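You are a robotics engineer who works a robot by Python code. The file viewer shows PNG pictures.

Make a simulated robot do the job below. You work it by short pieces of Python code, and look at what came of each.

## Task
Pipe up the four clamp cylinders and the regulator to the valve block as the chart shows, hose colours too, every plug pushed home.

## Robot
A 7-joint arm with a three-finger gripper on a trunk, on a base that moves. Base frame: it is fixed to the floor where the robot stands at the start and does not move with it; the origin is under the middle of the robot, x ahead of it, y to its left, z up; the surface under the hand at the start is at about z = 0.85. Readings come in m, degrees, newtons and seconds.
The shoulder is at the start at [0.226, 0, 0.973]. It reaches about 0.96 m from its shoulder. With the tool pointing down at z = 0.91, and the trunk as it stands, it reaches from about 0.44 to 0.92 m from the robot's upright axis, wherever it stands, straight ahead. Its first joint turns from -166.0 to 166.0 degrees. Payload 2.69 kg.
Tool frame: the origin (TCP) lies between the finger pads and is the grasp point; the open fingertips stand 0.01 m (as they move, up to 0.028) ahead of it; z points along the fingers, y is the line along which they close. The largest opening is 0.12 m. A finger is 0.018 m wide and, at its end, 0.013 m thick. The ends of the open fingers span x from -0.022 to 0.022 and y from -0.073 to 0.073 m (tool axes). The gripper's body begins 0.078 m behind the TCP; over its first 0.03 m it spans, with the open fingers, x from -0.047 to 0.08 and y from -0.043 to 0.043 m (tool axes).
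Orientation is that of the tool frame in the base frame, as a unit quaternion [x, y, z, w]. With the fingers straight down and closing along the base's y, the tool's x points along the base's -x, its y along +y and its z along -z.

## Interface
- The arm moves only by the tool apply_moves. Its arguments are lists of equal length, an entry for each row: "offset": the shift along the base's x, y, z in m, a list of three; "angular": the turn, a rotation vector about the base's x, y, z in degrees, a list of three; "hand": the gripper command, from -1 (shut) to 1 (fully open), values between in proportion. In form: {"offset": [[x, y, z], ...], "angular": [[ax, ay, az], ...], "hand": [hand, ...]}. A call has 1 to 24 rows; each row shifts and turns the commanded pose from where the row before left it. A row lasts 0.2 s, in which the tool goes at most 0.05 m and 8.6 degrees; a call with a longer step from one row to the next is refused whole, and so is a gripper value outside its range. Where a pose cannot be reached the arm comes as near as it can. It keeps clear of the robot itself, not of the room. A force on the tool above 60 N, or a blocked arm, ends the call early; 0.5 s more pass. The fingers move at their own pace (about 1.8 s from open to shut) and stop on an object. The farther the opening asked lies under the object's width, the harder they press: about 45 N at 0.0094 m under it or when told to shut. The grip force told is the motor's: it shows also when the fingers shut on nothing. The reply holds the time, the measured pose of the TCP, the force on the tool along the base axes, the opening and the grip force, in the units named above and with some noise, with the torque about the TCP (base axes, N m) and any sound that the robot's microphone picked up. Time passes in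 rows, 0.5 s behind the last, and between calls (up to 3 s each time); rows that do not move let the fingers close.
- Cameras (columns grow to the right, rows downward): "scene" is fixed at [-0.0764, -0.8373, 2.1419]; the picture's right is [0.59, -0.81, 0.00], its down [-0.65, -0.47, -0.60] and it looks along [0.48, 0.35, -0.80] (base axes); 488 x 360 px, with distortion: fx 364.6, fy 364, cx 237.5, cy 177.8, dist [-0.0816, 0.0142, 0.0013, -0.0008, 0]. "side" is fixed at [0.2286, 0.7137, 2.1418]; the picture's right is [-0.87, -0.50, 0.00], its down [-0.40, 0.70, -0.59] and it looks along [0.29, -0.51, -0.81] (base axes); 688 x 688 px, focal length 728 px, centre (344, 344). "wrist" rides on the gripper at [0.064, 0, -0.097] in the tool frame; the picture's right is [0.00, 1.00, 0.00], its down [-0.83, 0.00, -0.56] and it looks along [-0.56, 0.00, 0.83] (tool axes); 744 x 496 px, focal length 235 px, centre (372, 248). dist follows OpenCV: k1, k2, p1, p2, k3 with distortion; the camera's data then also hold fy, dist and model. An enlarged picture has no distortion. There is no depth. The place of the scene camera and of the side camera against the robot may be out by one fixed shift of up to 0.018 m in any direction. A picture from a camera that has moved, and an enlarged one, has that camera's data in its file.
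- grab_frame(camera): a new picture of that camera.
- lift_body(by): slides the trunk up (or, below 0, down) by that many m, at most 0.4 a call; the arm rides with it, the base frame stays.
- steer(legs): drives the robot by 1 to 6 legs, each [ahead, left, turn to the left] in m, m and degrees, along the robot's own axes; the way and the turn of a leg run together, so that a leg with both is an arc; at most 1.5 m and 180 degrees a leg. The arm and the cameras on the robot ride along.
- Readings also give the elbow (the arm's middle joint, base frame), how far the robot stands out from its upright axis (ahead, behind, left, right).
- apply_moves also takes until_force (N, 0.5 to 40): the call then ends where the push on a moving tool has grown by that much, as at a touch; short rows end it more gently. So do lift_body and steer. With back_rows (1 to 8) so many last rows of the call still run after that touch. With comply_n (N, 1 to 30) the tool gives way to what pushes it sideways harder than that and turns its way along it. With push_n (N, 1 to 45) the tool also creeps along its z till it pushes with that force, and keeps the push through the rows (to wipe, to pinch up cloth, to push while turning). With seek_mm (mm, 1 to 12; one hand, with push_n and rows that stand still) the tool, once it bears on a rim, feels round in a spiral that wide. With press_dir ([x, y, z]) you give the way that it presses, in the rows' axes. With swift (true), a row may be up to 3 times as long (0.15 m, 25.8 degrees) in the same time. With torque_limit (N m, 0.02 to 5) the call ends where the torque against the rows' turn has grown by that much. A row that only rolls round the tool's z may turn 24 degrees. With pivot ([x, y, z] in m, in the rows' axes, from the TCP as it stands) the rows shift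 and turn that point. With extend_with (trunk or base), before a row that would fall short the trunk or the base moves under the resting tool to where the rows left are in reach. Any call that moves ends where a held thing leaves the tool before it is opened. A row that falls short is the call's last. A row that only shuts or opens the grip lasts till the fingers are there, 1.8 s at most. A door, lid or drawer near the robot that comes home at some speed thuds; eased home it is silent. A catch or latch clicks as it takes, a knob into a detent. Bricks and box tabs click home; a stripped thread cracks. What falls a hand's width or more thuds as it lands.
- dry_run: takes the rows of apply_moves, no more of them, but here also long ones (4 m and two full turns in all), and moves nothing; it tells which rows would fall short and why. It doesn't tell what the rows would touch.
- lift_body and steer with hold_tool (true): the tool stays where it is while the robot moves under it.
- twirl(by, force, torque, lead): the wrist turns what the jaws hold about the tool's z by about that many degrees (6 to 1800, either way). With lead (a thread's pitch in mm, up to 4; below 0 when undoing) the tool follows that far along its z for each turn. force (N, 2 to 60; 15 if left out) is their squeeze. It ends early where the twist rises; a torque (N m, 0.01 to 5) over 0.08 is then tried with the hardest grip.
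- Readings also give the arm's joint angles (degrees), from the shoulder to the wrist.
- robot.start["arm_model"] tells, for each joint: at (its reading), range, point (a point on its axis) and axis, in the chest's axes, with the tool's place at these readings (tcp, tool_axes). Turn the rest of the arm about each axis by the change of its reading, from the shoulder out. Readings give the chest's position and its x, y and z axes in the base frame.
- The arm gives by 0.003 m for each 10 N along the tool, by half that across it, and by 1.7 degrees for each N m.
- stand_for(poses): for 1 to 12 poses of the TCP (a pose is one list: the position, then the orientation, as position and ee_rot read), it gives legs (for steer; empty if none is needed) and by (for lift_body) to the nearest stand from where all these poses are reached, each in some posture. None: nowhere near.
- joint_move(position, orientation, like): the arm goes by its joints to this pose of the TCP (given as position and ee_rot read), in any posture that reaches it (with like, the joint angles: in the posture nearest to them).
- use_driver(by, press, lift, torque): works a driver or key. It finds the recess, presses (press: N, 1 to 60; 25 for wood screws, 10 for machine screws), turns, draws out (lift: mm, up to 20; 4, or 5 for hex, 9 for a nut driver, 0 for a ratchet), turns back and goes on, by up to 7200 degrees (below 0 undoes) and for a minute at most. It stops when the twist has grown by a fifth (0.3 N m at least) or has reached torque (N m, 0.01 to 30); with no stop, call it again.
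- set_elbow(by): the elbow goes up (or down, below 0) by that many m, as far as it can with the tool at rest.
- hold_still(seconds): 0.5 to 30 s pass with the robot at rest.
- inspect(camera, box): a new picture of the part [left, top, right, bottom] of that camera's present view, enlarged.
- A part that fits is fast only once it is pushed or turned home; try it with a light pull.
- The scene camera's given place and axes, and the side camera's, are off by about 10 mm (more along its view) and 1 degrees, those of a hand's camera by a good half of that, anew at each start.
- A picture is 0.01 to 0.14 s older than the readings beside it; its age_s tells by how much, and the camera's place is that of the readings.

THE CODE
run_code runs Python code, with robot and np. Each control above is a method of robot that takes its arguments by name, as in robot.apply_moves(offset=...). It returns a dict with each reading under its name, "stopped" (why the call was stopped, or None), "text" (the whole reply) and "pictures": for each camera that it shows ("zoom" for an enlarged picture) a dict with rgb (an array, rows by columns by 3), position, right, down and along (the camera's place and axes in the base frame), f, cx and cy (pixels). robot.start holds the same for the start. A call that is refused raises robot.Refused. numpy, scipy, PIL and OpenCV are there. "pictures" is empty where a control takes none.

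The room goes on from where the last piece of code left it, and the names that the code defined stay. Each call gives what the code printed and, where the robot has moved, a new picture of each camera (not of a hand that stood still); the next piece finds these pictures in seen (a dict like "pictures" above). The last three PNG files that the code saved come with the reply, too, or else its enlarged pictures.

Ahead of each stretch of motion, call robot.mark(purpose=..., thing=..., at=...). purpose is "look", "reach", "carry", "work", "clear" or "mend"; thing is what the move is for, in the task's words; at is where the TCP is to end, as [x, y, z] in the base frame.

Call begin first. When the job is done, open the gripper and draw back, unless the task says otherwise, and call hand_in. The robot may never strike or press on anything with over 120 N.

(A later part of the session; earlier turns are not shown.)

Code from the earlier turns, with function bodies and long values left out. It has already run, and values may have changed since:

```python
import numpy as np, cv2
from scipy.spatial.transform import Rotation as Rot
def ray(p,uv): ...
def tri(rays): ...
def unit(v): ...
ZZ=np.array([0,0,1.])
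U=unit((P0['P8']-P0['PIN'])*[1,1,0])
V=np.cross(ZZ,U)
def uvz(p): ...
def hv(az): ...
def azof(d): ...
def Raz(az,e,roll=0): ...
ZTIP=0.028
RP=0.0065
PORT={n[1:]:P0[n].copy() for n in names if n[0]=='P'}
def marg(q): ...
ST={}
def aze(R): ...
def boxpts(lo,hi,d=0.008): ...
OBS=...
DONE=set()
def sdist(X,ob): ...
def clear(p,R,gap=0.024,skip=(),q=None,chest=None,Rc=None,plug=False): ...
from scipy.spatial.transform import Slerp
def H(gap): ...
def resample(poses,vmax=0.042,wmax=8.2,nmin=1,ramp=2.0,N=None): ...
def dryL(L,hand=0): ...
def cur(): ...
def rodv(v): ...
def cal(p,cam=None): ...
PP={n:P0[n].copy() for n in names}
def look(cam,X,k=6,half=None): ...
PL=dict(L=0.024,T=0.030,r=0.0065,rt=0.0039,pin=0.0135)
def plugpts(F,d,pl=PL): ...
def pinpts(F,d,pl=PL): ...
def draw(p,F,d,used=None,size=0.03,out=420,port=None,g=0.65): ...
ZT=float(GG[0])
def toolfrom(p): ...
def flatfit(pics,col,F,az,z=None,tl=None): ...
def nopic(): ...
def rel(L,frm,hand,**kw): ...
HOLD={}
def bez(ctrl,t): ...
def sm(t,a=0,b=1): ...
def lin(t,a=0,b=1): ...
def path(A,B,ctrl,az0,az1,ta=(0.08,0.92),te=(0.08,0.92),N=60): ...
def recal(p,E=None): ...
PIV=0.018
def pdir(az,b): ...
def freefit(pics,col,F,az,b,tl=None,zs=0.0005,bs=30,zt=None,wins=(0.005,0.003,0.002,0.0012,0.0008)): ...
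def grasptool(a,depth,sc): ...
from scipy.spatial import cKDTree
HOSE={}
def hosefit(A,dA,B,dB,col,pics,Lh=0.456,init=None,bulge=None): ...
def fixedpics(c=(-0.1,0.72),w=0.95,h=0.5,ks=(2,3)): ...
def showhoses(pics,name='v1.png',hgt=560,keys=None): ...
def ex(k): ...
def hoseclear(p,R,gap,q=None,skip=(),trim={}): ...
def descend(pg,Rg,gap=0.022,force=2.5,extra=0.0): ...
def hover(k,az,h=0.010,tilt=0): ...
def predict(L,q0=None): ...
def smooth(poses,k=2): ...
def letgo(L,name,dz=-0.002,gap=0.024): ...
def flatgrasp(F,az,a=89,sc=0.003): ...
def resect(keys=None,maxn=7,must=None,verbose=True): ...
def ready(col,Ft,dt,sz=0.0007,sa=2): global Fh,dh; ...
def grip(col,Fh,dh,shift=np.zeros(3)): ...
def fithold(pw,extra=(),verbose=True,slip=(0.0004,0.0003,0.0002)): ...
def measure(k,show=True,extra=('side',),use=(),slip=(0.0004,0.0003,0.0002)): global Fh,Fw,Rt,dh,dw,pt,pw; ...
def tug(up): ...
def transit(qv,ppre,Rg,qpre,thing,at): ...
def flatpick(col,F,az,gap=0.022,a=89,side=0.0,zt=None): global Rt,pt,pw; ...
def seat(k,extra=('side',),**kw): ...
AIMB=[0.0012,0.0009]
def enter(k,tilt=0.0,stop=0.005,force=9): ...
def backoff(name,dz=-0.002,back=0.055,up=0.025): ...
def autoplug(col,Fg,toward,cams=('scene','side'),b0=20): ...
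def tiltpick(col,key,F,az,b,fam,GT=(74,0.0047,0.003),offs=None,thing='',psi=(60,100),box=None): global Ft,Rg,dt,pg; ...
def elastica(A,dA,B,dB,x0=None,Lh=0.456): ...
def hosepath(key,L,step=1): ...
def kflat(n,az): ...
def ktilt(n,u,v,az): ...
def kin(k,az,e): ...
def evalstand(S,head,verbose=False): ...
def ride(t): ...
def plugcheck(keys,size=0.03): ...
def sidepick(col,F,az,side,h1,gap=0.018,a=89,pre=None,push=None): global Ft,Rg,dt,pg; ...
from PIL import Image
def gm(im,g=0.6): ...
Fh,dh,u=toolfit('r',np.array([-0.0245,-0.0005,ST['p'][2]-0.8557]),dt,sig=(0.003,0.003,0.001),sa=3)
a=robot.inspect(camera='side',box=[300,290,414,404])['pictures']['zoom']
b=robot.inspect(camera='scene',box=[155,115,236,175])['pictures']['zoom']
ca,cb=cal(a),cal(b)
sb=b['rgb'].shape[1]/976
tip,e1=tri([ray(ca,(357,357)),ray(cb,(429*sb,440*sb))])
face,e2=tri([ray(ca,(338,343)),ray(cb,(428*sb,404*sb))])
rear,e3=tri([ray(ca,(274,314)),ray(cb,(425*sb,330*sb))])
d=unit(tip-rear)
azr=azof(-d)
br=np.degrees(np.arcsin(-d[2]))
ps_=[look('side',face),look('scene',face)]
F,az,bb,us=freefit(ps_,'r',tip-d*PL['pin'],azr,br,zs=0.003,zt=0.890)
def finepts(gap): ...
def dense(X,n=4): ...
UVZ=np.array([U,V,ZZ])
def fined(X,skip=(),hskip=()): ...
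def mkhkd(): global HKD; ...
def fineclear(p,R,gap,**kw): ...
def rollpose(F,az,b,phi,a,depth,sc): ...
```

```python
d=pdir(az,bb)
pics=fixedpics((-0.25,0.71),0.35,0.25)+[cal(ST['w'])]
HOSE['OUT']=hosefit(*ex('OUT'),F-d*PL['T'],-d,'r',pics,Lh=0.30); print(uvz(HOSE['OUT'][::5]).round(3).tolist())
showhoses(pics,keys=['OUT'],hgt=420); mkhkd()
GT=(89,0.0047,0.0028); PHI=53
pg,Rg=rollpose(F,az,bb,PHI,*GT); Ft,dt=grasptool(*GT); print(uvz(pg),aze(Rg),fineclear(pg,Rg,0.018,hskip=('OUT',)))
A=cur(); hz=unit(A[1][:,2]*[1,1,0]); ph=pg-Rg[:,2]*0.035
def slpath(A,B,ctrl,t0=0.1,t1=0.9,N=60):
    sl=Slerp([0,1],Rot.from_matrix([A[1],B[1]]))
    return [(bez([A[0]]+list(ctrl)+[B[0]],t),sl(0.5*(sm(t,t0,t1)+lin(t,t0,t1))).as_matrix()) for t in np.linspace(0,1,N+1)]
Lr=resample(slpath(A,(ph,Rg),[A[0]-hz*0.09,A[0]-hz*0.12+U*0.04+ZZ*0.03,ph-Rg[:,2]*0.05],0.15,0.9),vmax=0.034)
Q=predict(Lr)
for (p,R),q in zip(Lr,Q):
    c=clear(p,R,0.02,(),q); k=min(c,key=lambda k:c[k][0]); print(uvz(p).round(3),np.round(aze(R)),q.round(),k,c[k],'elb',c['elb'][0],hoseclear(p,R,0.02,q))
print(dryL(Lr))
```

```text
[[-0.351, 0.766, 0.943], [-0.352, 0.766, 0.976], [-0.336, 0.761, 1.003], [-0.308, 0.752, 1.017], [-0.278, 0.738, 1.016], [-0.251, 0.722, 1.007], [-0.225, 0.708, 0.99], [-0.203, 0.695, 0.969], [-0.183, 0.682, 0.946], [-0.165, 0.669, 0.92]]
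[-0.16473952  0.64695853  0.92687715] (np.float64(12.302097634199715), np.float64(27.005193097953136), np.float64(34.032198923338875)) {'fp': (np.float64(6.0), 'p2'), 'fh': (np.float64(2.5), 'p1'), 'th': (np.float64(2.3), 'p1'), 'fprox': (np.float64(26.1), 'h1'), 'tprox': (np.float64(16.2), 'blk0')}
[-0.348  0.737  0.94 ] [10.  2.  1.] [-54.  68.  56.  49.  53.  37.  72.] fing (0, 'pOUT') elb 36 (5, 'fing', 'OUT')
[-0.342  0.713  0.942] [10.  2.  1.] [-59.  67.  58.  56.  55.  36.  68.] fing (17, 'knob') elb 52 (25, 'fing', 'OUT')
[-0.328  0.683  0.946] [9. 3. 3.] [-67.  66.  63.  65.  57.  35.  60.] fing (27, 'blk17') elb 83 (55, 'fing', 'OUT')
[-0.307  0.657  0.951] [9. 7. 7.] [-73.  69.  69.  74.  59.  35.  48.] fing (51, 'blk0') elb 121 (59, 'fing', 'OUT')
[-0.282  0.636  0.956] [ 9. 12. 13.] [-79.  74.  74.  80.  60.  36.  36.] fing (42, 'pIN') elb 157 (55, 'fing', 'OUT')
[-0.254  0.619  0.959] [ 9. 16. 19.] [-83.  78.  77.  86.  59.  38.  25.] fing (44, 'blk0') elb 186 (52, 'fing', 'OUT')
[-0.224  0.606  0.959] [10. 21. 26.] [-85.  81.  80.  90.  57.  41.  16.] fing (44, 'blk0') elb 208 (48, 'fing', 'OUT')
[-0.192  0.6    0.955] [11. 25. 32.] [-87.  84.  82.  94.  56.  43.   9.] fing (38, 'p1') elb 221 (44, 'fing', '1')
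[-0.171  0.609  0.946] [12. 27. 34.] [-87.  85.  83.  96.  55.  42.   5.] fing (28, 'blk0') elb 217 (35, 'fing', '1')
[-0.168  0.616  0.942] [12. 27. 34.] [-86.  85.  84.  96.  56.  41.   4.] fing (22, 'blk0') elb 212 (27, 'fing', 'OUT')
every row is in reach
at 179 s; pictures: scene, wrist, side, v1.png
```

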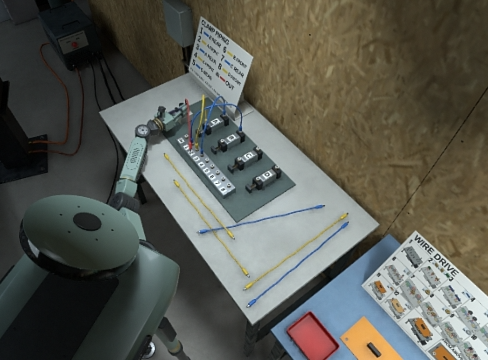

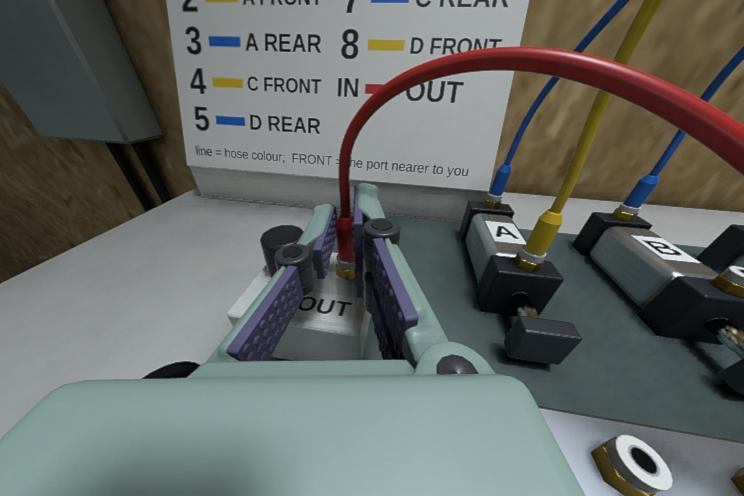

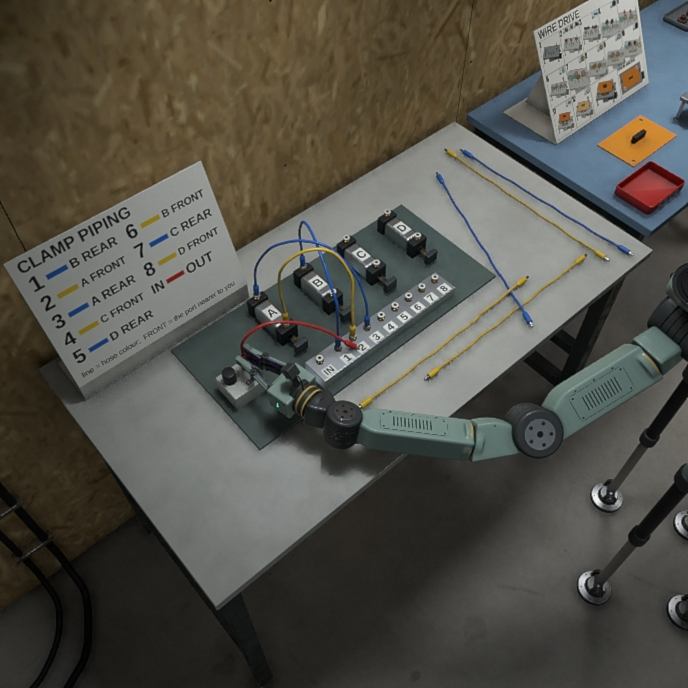

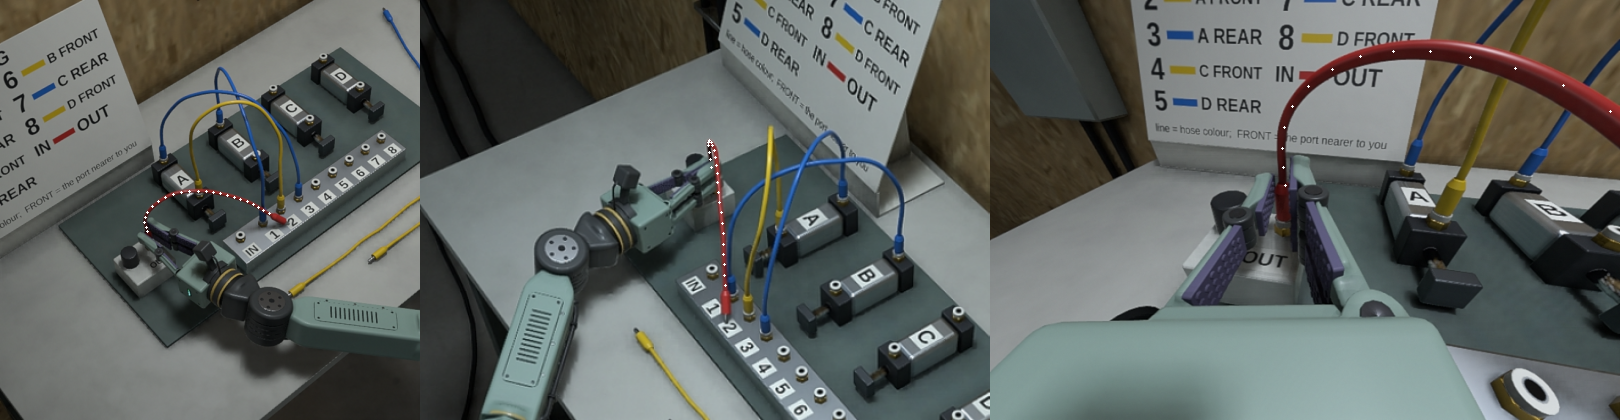

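```python
P=slpath(A,(ph,Rg),[A[0]-hz*0.09,A[0]-hz*0.12+U*0.04+ZZ*0.03,ph-Rg[:,2]*0.05],0.15,0.9)
L1=resample(P[:13],vmax=0.03,ramp=1.2); L2=resample(P[12:],vmax=0.038,ramp=1.5)
r=letgo(L1,'red hose plug in OUT',dz=-0.0015,gap=0.019)
robot.mark(purpose='reach',thing='free red hose plug for IN',at=pg.tolist())
r=rel(L2,cur(),H(0.019))
ST['E']=np.zeros(6); resect(maxn=6)
d=pdir(az,bb); pw=recal(look('wrist',F-d*0.008)); pt,Rt=toolfrom(pw); tl=(pt,Rt,ST['gap'])
ps_=[pw]+[look(c,F-d*0.008) for c in ('scene','side')]
F2,az2,b2,us=freefit(ps_,'r',F,az,bb,tl,zs=0.002,bs=5,zt=0.8885)
Image.fromarray(np.hstack([draw(p,F2,pdir(az2,b2),u,out=400,size=0.035) for p,u in zip(ps_,us)])).save('v1.png')
```

```text
t 181.1 uvz [-0.3295  0.6868  0.9469] az/e/roll [9.7 2.  2.2] F [ 0.2 -0.3  0.5] gap 0.0194 grip 0.1 q [-66  66  62  65  57  34  62] S [0.302 0.207 1.031] stop: None ["joints allow a turn about the tool's z of: [110.0, -300.0]"]
t 183.1 uvz [-0.167   0.6141  0.9418] az/e/roll [12.6 27.5 33.9] F [-0.8 -0.1  0.4] gap 0.0194 grip 0.1 q [-86  87  85  96  54  41   5] S [0.302 0.207 1.031] stop: None ["joints allow a turn about the tool's z of: [170.0, -180.0]"]
resect ['IN', '4', '5', 'BF', '6', '7'] E [-0.3  0.1  0.7 -0.9  0.  -0.9] res 0.6
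plug [-0.1479  0.6572  0.8994] az 54.5 tilt 44.3 low mm 0.2 n [92, 95, 80] cost 15.4
at 183 s; pictures: scene, wrist, side, v1.png
```

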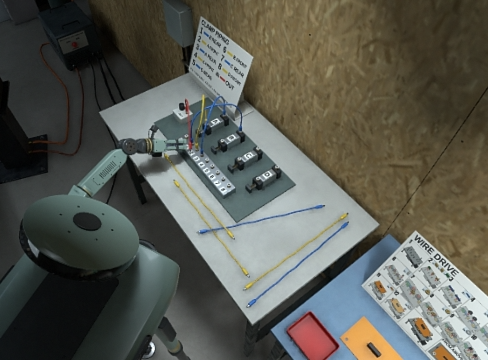

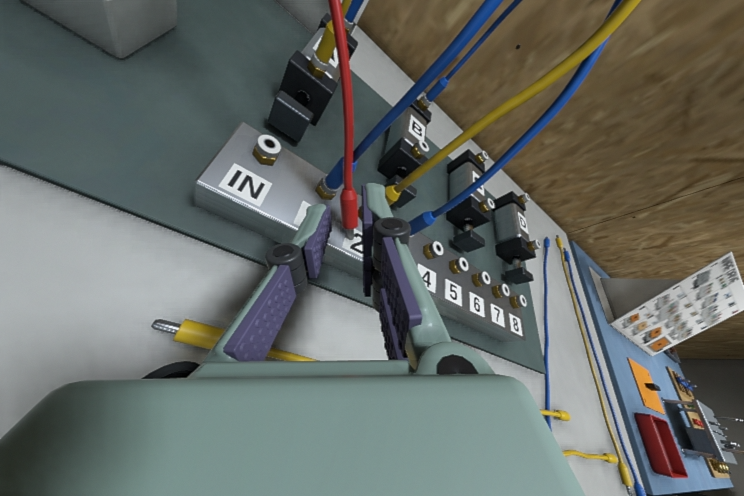

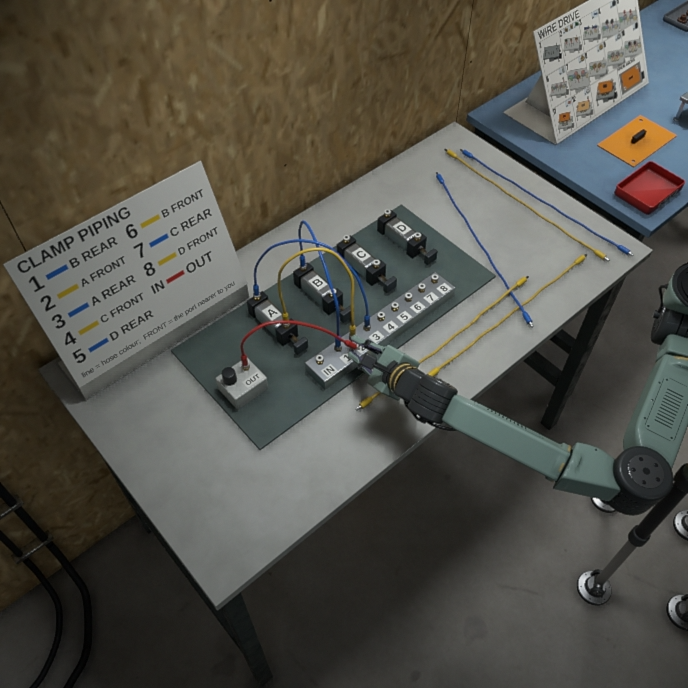

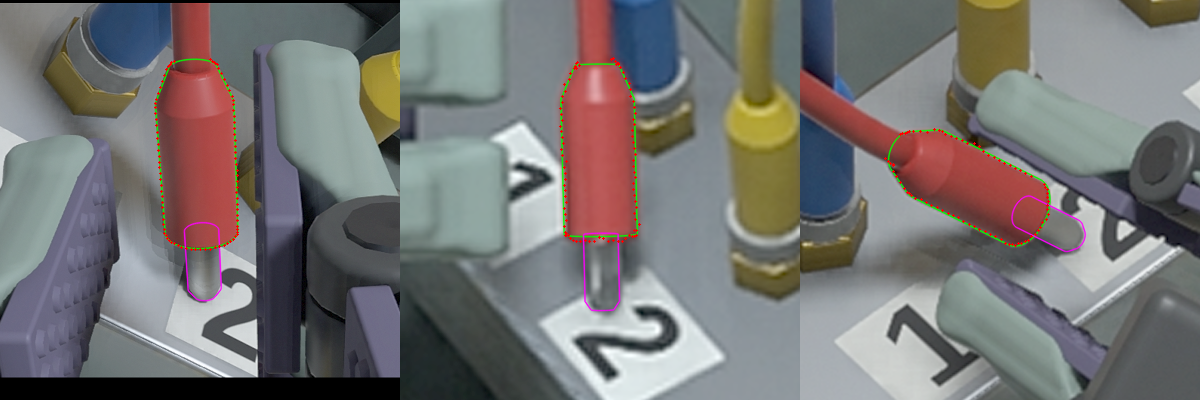

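```python
F,az,bb=F2,az2,b2
pg,Rg=rollpose(F,az,bb,PHI,*GT); print(fineclear(pg,Rg,0.019,hskip=('OUT',)))
ax_=-Rg[:,2]; h0=(pt-pg)@ax_; print(h0,uvz(pt-pg-ax_*h0)*1000)
sl=Slerp([0,1],Rot.from_matrix([Rt,Rg])); lat=pt-pg-ax_*h0
hs=list(np.linspace(h0,0.003,8)[1:])+[0.0008,0]
L=[(pg+ax_*h+lat*(1-min(1,(i+1)/3)),sl(min(1,(i+1)/3)).as_matrix()) for i,h in enumerate(hs)]
r=rel(L,(pt,Rt),H(0.019),until_force=3.5)
ready('r',Ft,dt,sz=0.001,sa=2)
ps_=[look(c,F-d*0.008) for c in ('scene','side')]
Image.fromarray(np.hstack([draw(p,pt+Rt@Fh,Rt@dh,None,out=400,size=0.035) for p in [pw]+ps_])).save('v1.png')
```

```text
{'fp': (np.float64(5.9), 'p2'), 'fh': (np.float64(2.7), 'p1'), 'th': (np.float64(2.1), 'p1'), 'fprox': (np.float64(25.3), 'h1'), 'tprox': (np.float64(15.7), 'blk0')}
0.036910536710843746 [ 3.49298652 -1.29571799 -1.55772232]
t 185.3 uvz [-0.1667  0.6491  0.9271] az/e/roll [11.8 27.6 35.2] F [1.3 0.5 0.2] gap 0.0194 grip 0.0 q [-81  86  86  92  54  41   5] S [0.302 0.207 1.031] stop: None ["joints allow a turn about the tool's z of: [170.0, -240.0]"]
in tool mm [-25.9  -0.6  23.2] pitch 0.2 yaw -0.3 n 90 cost 5.6
wanted [-24.8   0.   23.3]
at 185 s; pictures: scene, wrist, side, v1.png
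```

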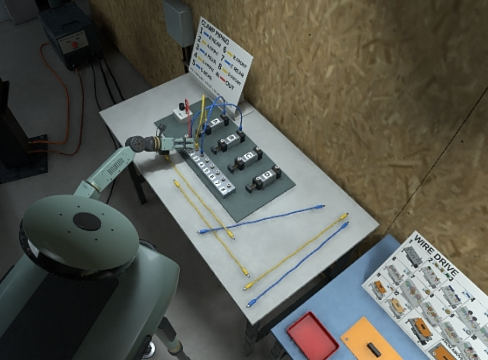

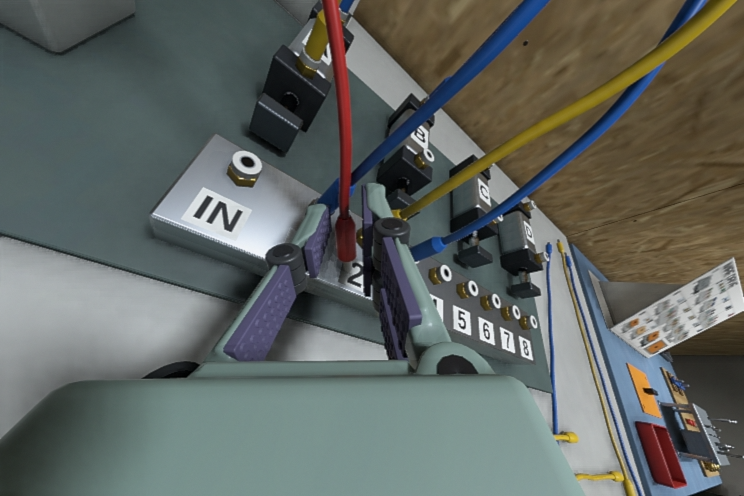

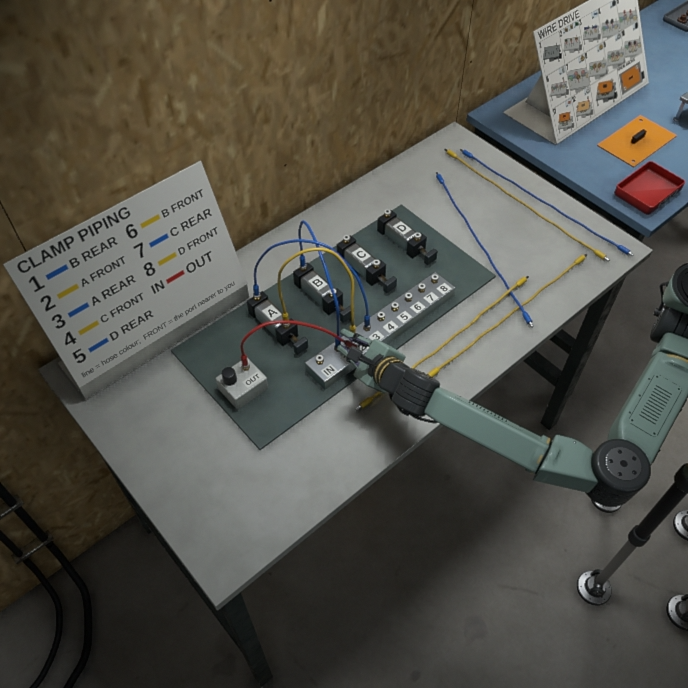

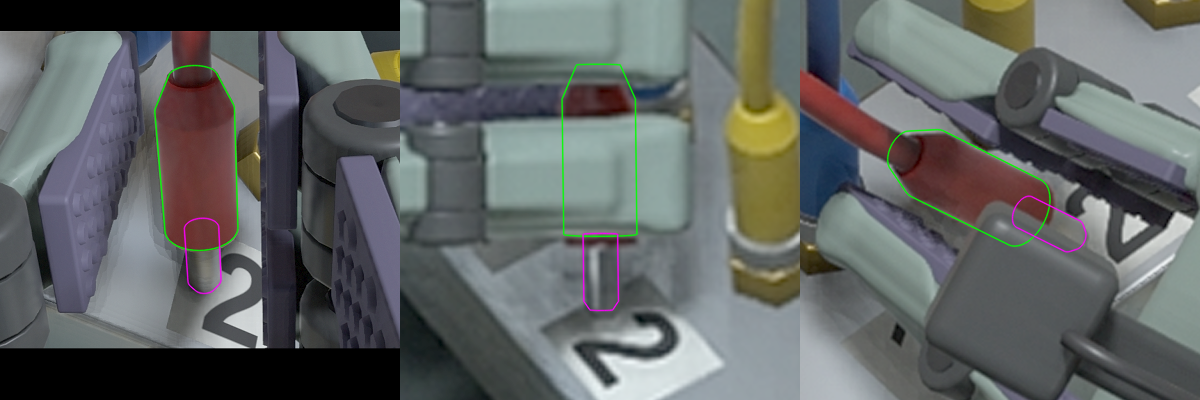

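```python
HOLD.pop('x',None); r=grip('r',Fh,dh,shift=np.array([-0.0008,-0.0003,0]))
HOSE.pop('OUT',None); mkhkd()
A=cur()
for az1 in (-5,-15,-25):
    B=hover('IN',az1,0.010)
    L=resample(slpath(A,B,[A[0]-A[1][:,2]*0.025+ZZ*0.012,(A[0]+B[0])/2-V*0.035+ZZ*0.035,B[0]-V*0.01+ZZ*0.025],0.12,0.9),vmax=0.02,wmax=7)
    Q=predict(L); print(az1,len(L),Q[-1].round(),marg(Q).min().round(),np.abs(np.diff(Q,axis=0)).max().round())
    print([min((v for v in fineclear(p,R,0.013,skip=('IN',)).values())) for p,R in L])
    print([fined(np.vstack([pinpts(p+R@HOLD['F'],R@HOLD['d']),plugpts(p+R@HOLD['F'],R@HOLD['d'])]))[0] for p,R in L])
    print(clear(B[0]-ZZ*0.024,B[1],0.013,['IN'],Q[-1]))
```

```text
t 186.7 uvz [-0.1666  0.6491  0.9275] az/e/roll [11.8 27.6 35.2] F [ 0.4 -0.6  0.1] gap 0.0129 grip 45.1 q [-81  86  86  92  54  41   5] S [0.302 0.207 1.031] stop: None ['mean force: [-0.25, -0.79, 0.5]', "joints allow a turn about the tool's z of: [170.0, -240.0]"]
in tool mm [-26.   -0.3  23.1] pitch 0.4 yaw -0.7 n 43 cost 3.9
-5 10 [-74.  61.  65.  81.  54.  44.  64.] 21.0 11.0
[(np.float64(-0.4), 'h1'), (np.float64(6.6), 'h1'), (np.float64(12.4), 'h1'), (np.float64(16.7), 'h1'), (np.float64(19.6), 'h1'), (np.float64(20.1), 'h1'), (np.float64(19.3), 'h1'), (np.float64(22.3), 'h1'), (np.float64(24.4), 'p1'), (np.float64(24.0), 'p1')]
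[np.float64(2.2), np.float64(12.9), np.float64(21.2), np.float64(23.7), np.float64(24.6), np.float64(26.4), np.float64(29.7), np.float64(22.7), np.float64(14.4), np.float64(10.0)]
{'fing': (16, 'blk0'), 'body': (52, 'table'), 'box': (33, 'table'), 'cam': (90, 'blk0'), 'neck': (35, 'table'), 'wrist': (32, 'table'), 'fore': (61, 'table'), 'elb': (107, 'table')}
-15 11 [-68.  64.  60.  67.  46.  59.  73.] 22.0 10.0
[(np.float64(-0.5), 'h1'), (np.float64(5.8), 'h1'), (np.float64(11.8), 'h1'), (np.float64(15.9), 'h1'), (np.float64(19.4), 'h1'), (np.float64(21.5), 'h1'), (np.float64(21.9), 'h1'), (np.float64(21.5), 'h1'), (np.float64(23.6), 'h1'), (np.float64(24.1), 'p1'), (np.float64(23.5), 'p1')]
[np.float64(1.9), np.float64(11.9), np.float64(20.1), np.float64(22.9), np.float64(24.8), np.float64(25.5), np.float64(27.6), np.float64(29.1), np.float64(22.0), np.float64(14.1), np.float64(10.0)]
{'fing': (16, 'blk0'), 'body': (52, 'plate'), 'box': (33, 'table'), 'cam': (89, 'blk0'), 'neck': (35, 'table'), 'wrist': (32, 'table'), 'fore': (60, 'table'), 'elb': (89, 'table')}
-25 11 [-60.  69.  58.  50.  40.  75.  80.] 23.0 10.0
[(np.float64(-0.5), 'h1'), (np.float64(6.3), 'h1'), (np.float64(12.1), 'h1'), (np.float64(16.4), 'h1'), (np.float64(20.1), 'h1'), (np.float64(22.7), 'h1'), (np.float64(23.8), 'h1'), (np.float64(23.8), 'h1'), (np.float64(25.2), 'h1'), (np.float64(25.0), 'p1'), (np.float64(24.1), 'p1')]
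[np.float64(2.1), np.float64(12.7), np.float64(20.2), np.float64(22.7), np.float64(24.8), np.float64(25.8), np.float64(27.8), np.float64(29.4), np.float64(22.3), np.float64(14.3), np.float64(10.0)]
{'fing': (16, 'blk0'), 'body': (47, 'plate'), 'box': (33, 'table'), 'cam': (88, 'blk0'), 'neck': (35, 'table'), 'wrist': (32, 'table'), 'fore': (60, 'table'), 'elb': (71, 'table')}
at 187 s; pictures: scene, wrist, side, v1.png
```

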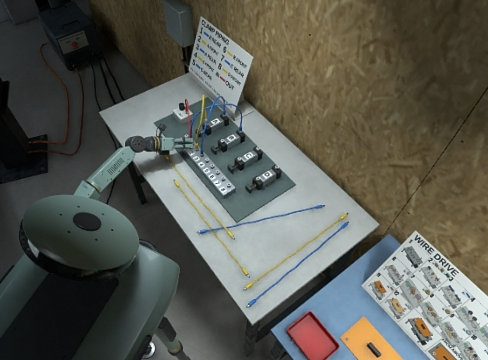

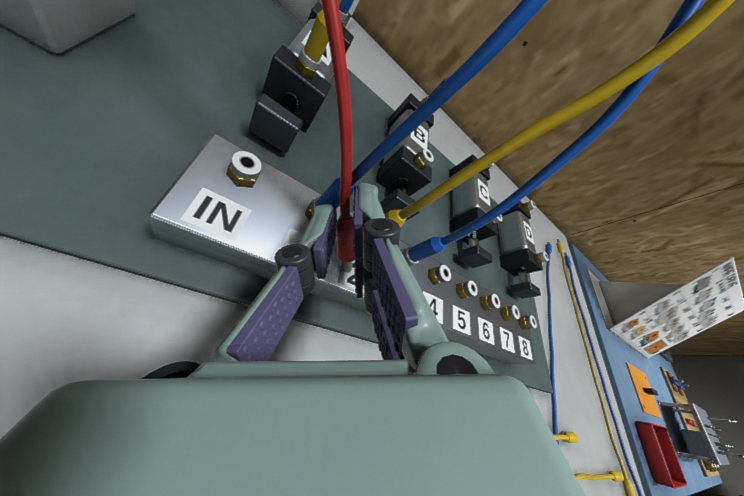

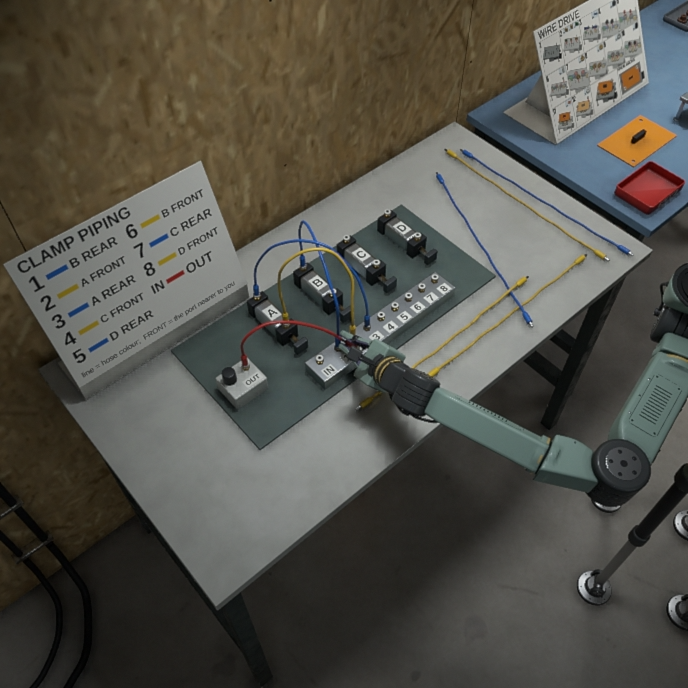

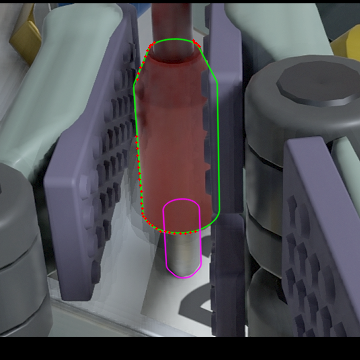

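```python
B=hover('IN',-8,0.010)
L=resample(slpath(A,B,[A[0]-A[1][:,2]*0.025+ZZ*0.012,(A[0]+B[0])/2-V*0.035+ZZ*0.035,B[0]-V*0.01+ZZ*0.025],0.12,0.9),vmax=0.02,wmax=7)
robot.mark(purpose='carry',thing='red hose plug to valve block IN',at=B[0].tolist())
r=rel(L,A,-1); print(uvz(r['elbow']))
measure('IN',extra=('side','scene'))
```

```text
t 189.2 uvz [-0.2268  0.6584  0.9537] az/e/roll [-7.9  0.5  0.3] F [ 0.4 -0.1 -0.6] gap 0.0129 grip 45.0 q [-73  62  63  77  52  48  67] S [0.302 0.207 1.031] stop: None ["joints allow a turn about the tool's z of: [110.0, -300.0]"]
[-0.02392135  0.16784344  0.8679    ]
resect ['IN', '4', '5', 'BF', '6', '7', 'CF'] E [ 0.5  0.2  0.3 -0.1 -0.3  0.8] res 0.4
slip mm [ 0.11  0.04 -0.01] pitch -0.3 yaw -0.7 n [44]
tool [-0.226   0.658   0.9532] [-8.1  0.6  0.4] tip-port [ 0.4 -2.7 10.5] face-port [ 0.5 -2.5 23.7] dir [-0.007 -0.014 -1.   ]
at 189 s; pictures: scene, wrist, side, v1.png
```

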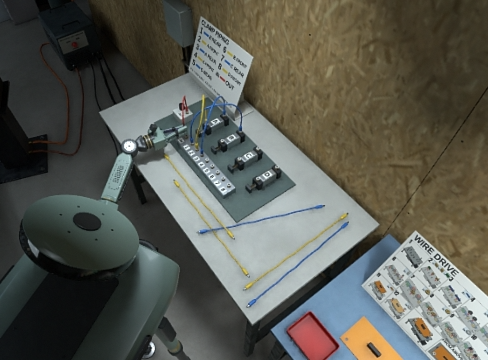

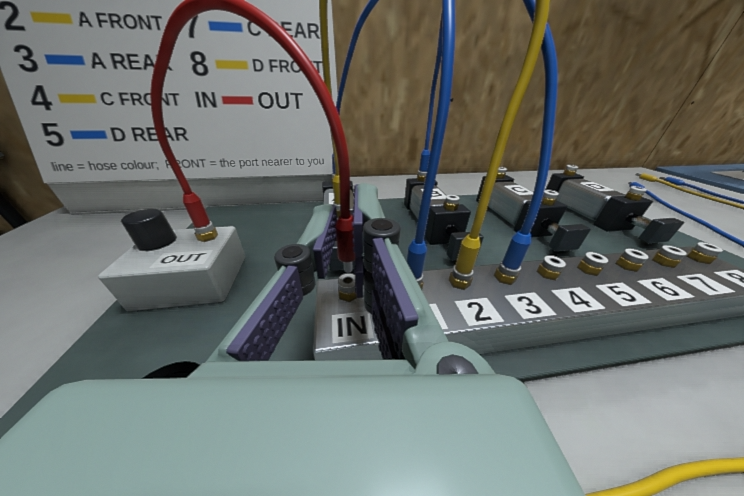

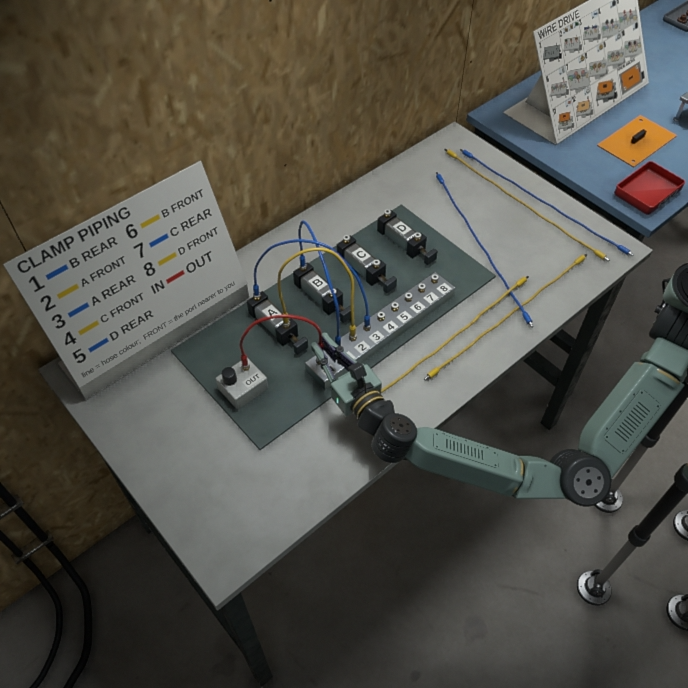

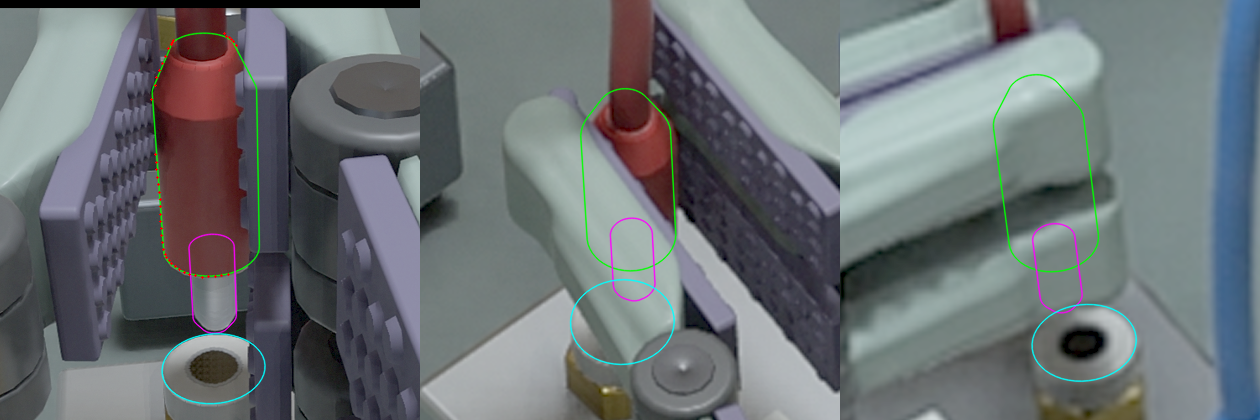

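```python
r=seat('IN',extra=('side','scene'))
```

```text
{}
t 191.3 uvz [-0.2275  0.6607  0.9362] az/e/roll [-8.  -0.5  0.8] F [-0.2  0.3  2.7] gap 0.0129 grip 44.7 q [-72  59  62  76  51  49  69] S [0.302 0.207 1.031] stop: None ["joints allow a turn about the tool's z of: [110.0, -300.0]"]
t 194.4 uvz [-0.2267  0.6604  0.9303] az/e/roll [-7.9  0.1  0.8] F [-1.7  1.4 -6.6] gap 0.0129 grip 44.6 q [-72  59  63  76  52  49  69] S [0.301 0.207 1.031] stop: None ['mean force: [1.73, 1.94, -4.47]', "joints allow a turn about the tool's z of: [110.0, -300.0]", 'heard: snap']
resect ['4', '5', 'BF', '6', '7'] E [ 0.8  1.1  1.  -0.6 -0.1 -0.2] res 0.2
slip mm [ 0.11  0.   -0.01] pitch -0.4 yaw -1.0 n [44]
tool [-0.2267  0.66    0.9295] [-8.   0.1  0.9] tip-port [ -0.1  -0.4 -13. ] face-port [-0.1 -0.3  0.2] dir [-0.004 -0.008 -1.   ]
at 194 s; pictures: scene, wrist, side, v1.png
```

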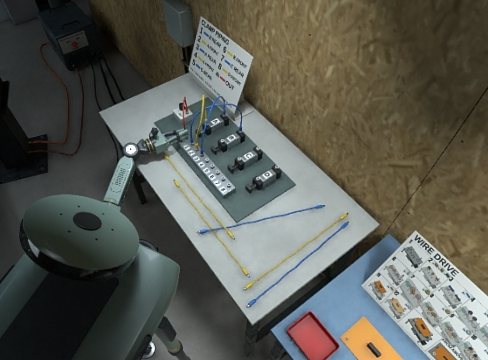

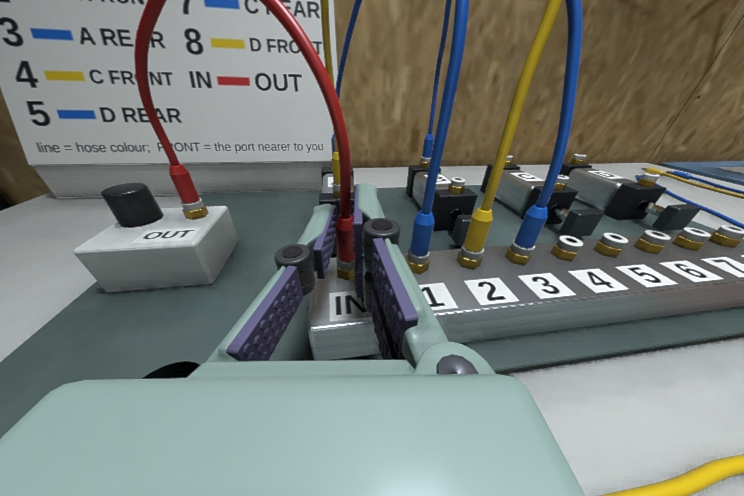

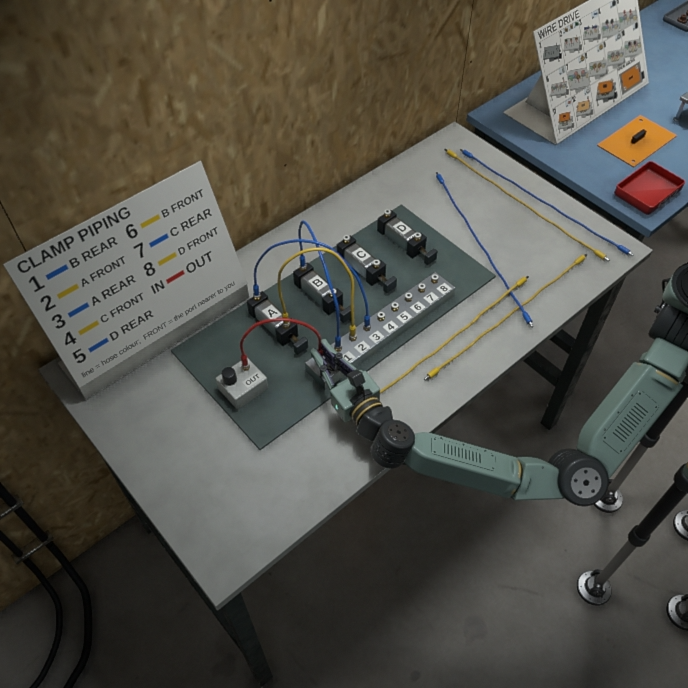

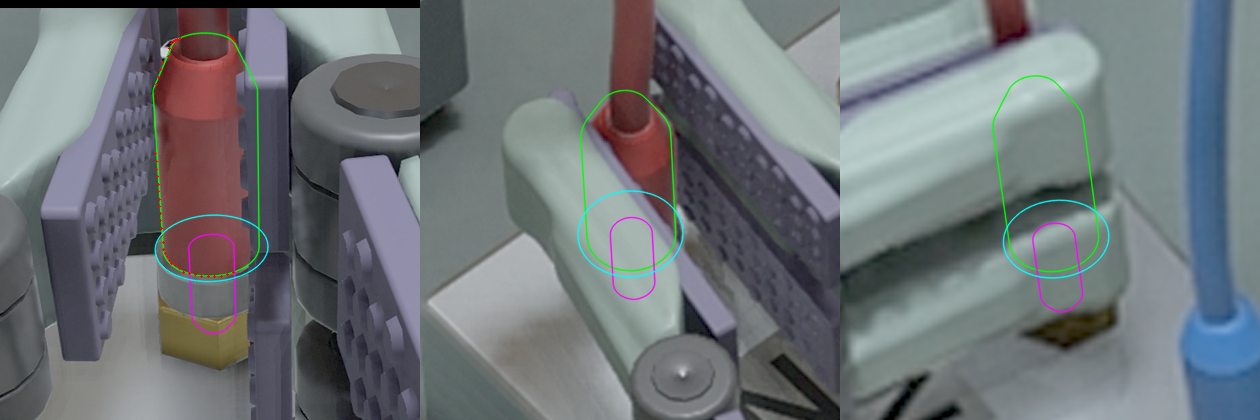

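```python
DONE.add('IN')
pics=fixedpics((-0.28,0.71),0.3,0.25)+[cal(ST['w'])]
HOSE['IN']=hosefit(*ex('IN'),*ex('OUT'),'r',pics,Lh=0.30); print(uvz(HOSE['IN'][::5]).round(3).tolist()); mkhkd()
print({k:uvz(v).round(3) for k,v in PP.items() if k.startswith('G')})
F=PP['GY2L']-hv(-90)*0.0145; F[2]=ZT+RP; az=-90
pg,Rg,(Ft,dt)=flatgrasp(F,az); print(uvz(pg))
A=cur(); hz=unit(A[1][:,2]*[1,1,0]); ph=pg+ZZ*0.045
P=path(A,(ph,Rg),[A[0]-hz*0.07+ZZ*0.005,A[0]-hz*0.11+ZZ*0.05,ph+ZZ*0.05],-8,-90,ta=(0.2,0.95),te=(0.12,0.9))
Lr=resample(P,vmax=0.034); Q=predict(Lr)
def showL(Lr,Q,gap=0.022,step=1):
    for (p,R),q in list(zip(Lr,Q))[::step]:
        c=clear(p,R,gap,(),q); k=min(c,key=lambda k:c[k][0]); print(uvz(p).round(3),np.round(aze(R)),q.round().astype(int),k,c[k],'elb',c['elb'][0],hoseclear(p,R,gap,q))
showL(Lr,Q); print(marg(Q).min()); print(dryL(Lr)); nopic()
```

```text
[[-0.223, 0.683, 0.933], [-0.223, 0.681, 0.966], [-0.23, 0.685, 0.997], [-0.247, 0.697, 1.023], [-0.27, 0.714, 1.038], [-0.297, 0.734, 1.041], [-0.322, 0.751, 1.031], [-0.343, 0.76, 1.008], [-0.352, 0.764, 0.976], [-0.351, 0.766, 0.943]]
{'GB1L': array([-0.566,  0.48 ,  0.857]), 'GB1R': array([-0.079,  0.46 ,  0.857]), 'GB2L': array([-0.436,  0.52 ,  0.857]), 'GB2R': array([0.051, 0.488, 0.857]), 'GB3B': array([0.399, 0.938, 0.857]), 'GB3F': array([0.214, 0.488, 0.858]), 'GB4B': array([0.526, 0.958, 0.857]), 'GB4F': array([0.548, 0.472, 0.857]), 'GRL': array([0.064, 0.605, 0.857]), 'GRR': array([0.39 , 0.595, 0.857]), 'GY1L': array([-0.586,  0.58 ,  0.857]), 'GY1R': array([-0.1  ,  0.58 ,  0.857]), 'GY2L': array([-0.204,  0.561,  0.857]), 'GY2R': array([0.285, 0.565, 0.857]), 'GY3L': array([-0.046,  0.52 ,  0.857]), 'GY3R': array([0.441, 0.518, 0.857]), 'GY4B': array([0.494, 0.987, 0.857]), 'GY4F': array([0.493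, 0.5  , 0.857])}
[-0.19265002  0.56064404  0.8780948 ]
[-0.228  0.652  0.931] [-8.  0.  1.] [-73  59  63  77  52  49  69] fing (3, 'pIN') elb 101 (7, 'fing', 'IN')
[-0.231  0.628  0.936] [-8.  1.  1.] [-76  59  63  79  52  51  68] fing (19, 'pIN') elb 121 (24, 'fing', 'IN')
[-0.232  0.608  0.943] [-9.  8.  1.] [-79  65  66  80  54  54  62] fing (29, 'blk0') elb 148 (41, 'fing', 'IN')
[-0.232  0.598  0.947] [-14.  15.   1.] [-78  70  66  76  53  62  62] fing (38, 'blk0') elb 161 (52, 'fing', 'IN')
[-0.231  0.59   0.951] [-19.  21.   1.] [-76  75  67  71  52  69  63] fing (48, 'blk0') elb 169 (58, 'fing', 'IN')
[-0.23   0.583  0.954] [-24.  27.   0.] [-73  80  68  66  52  77  65] fing (52, 'blk0') elb 176 (62, 'fing', 'IN')
[-0.228  0.578  0.957] [-29.  33.   0.] [-70  84  69  60  53  84  68] fing (56, 'blk0') elb 182 (65, 'fing', 'IN')
[-0.226  0.574  0.959] [-34.  39.   0.] [-67  87  71  55  54  90  71] fing (59, 'blk0') elb 188 (69, 'fing', 'IN')
[-0.224  0.571  0.961] [-39.  45.   0.] [-64  91  72  51  56  96  75] fing (62, 'blk0') elb 194 (73, 'fing', 'IN')
[-0.221  0.568  0.962] [-45.  51.   0.] [-61  93  74  48  58 100  80] fing (65, 'blk0') elb 201 (77, 'fing', 'IN')
[-0.218  0.565  0.962] [-50.  57.   0.] [-59  96  76  46  61 103  84] fing (67, 'blk0') elb 208 (81, 'fing', 'IN')
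[-0.215  0.564  0.962] [-56.  62.   0.] [-57  98  78  46  64 105  89] fing (68, 'blk0') elb 214 (85, 'fing', 'IN')
[-0.212  0.562  0.961] [-61.  68.   0.] [-57  99  80  49  67 106  93] fing (68, 'blk0') elb 220 (85, 'fing', 'IN')
[-0.208  0.561  0.959] [-67.  73.   0.] [-57 101  81  53  70 105  96] fing (67, 'blk0') elb 221 (85, 'fing', 'IN')
[-0.204  0.56   0.956] [-73.  79.   0.] [-58 102  83  58  73 104  99] fing (66, 'blk0') elb 221 (87, 'fing', 'IN')
[-0.2    0.56   0.951] [-79.  84.   0.] [-59 102  84  64  76 102 101] fing (64, 'blk0') elb 221 (86, 'body', '1')
[-0.196  0.56   0.944] [-85.  90.  -0.] [-61 103  84  70  79 100 104] fing (61, 'blk0') elb 221 (82, 'body', '1')
[-0.193  0.561  0.931] [-90.  91.  -0.] [-62 102  85  73  81  98 107] fing (54, 'table') elb 221 (79, 'body', 'IN')
[-0.193  0.561  0.923] [-90.  91.   0.] [-62 101  85  74  81  97 107] fing (45, 'table') elb 220 (77, 'body', 'IN')
9.188753105164722
every row is in reach
at 194 s; pictures: scene, wrist, side, n.png
```

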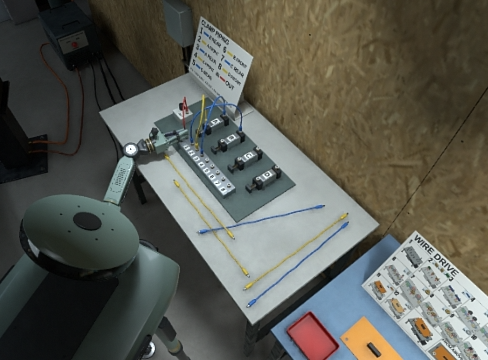

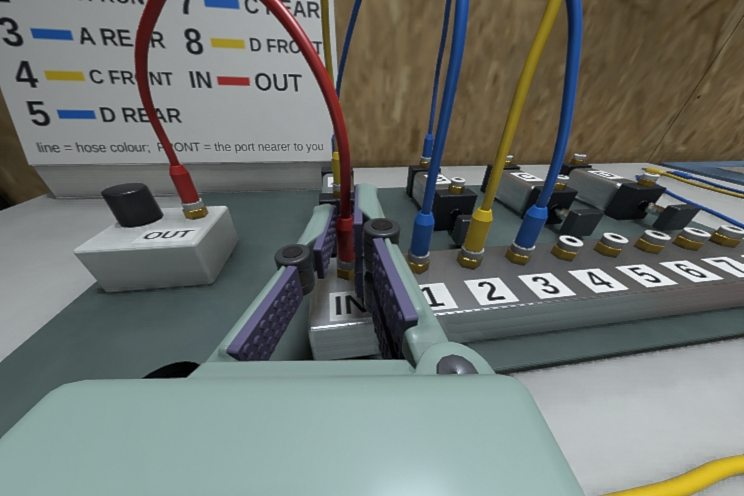

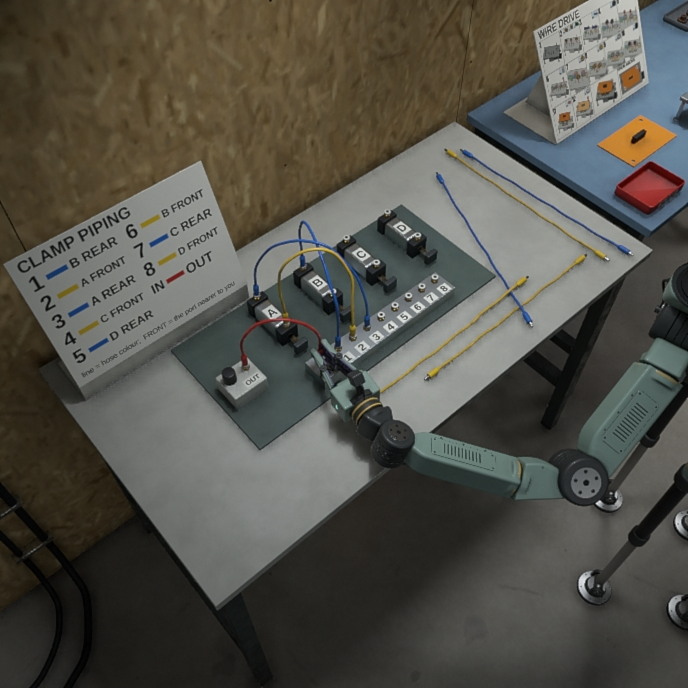

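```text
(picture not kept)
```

```python
L1=resample(P[:13],vmax=0.03,ramp=1.2); L2=resample(P[12:],vmax=0.038,ramp=1.5)
r=letgo(L1,'red hose plug in IN',dz=-0.002,gap=0.022)
robot.mark(purpose='reach',thing='yellow hose plug for port 6',at=pg.tolist())
r=rel(L2,cur(),H(0.022))
resect(maxn=5); pw=recal(look('wrist',F+hv(az)*0.008)); pt,Rt=toolfrom(pw)
F,az,us=flatfit([pw],'y',F,az,tl=(pt,Rt,ST['gap'])); print('plug',uvz(F).round(4),round(az,1),len(us[0]))
Image.fromarray(draw(pw,F,-hv(az),us[0])).save('v1.png')
```

```text
t 196.0 uvz [-0.233   0.6126  0.9421] az/e/roll [-7.9  5.2  0.4] F [-0.3 -0.2  0.4] gap 0.0226 grip 0.2 q [-79  62  65  80  54  52  63] S [0.302 0.207 1.031] stop: None ["joints allow a turn about the tool's z of: [110.0, -300.0]"]
t 199.7 uvz [-0.1926  0.5601  0.9223] az/e/roll [-89.7  91.2   0.1] F [ 0.2 -0.6 -0.3] gap 0.0226 grip 0.1 q [-62 102  86  74  81  97 107] S [0.302 0.207 1.031] stop: None ["joints allow a turn about the tool's z of: [60.0, -280.0]"]
resect [] E [0. 0. 0. 0. 0. 0.] res None
plug [-0.2181  0.5599  0.8559] -90.4 92
at 200 s; pictures: scene, wrist, side, v1.png
```

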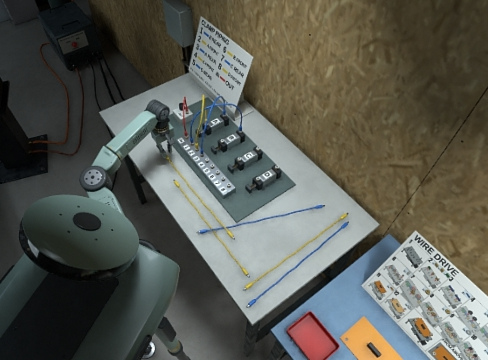

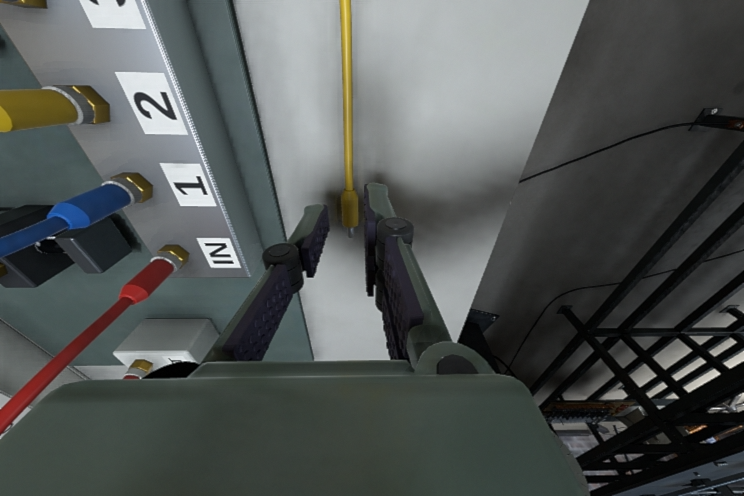

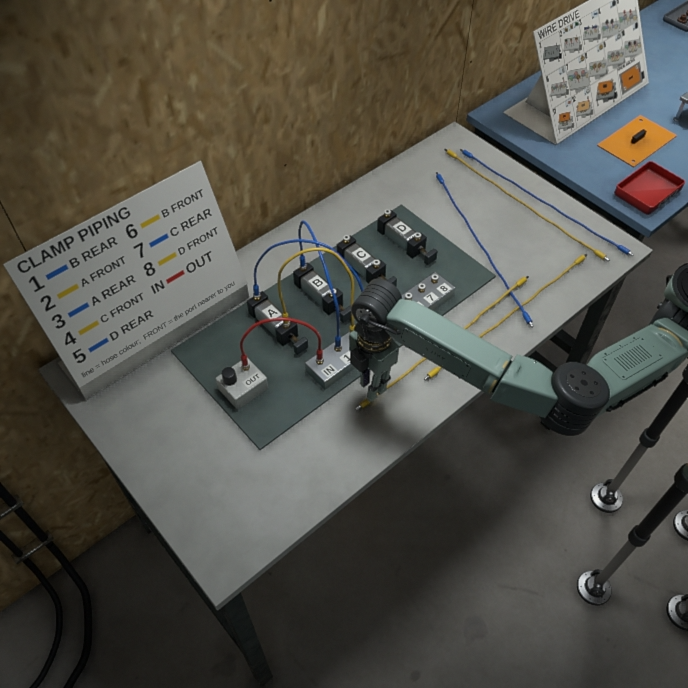

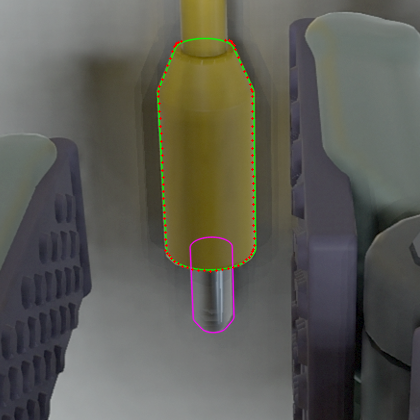

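```python
pg,Rg,(Ft,dt)=flatgrasp(F,az,89)
r=descend(pg,Rg,0.022,extra=0.0024)
ready('y',Ft+[0,0,0.0002],dt,sz=0.00015,sa=0.6)
```

```text
t 203.1 uvz [-0.1936  0.561   0.8784] az/e/roll [-90.8  91.   -0.3] F [-0.6  0.1  0.5] gap 0.0226 grip 0.0 q [-63  98  88  76  83  94 107] S [0.302 0.207 1.031] stop: stopped in row 15: the force on the tool changed by as much as was asked; the commanded pose now lies on the row's line, as far along as the tool got ["joints allow a turn about the tool's z of: [60.0, -290.0]", "stopped in row 15: the force on the tool changed by as much as was asked; the commanded pose now lies on the row's line, as far along as the tool got"]
in tool mm [-24.3   0.5  22.8] pitch 0.9 yaw 0.3 n 88 cost 13.1
wanted [-25.    0.   22.8]
at 203 s; pictures: scene, wrist, side, v1.png
```

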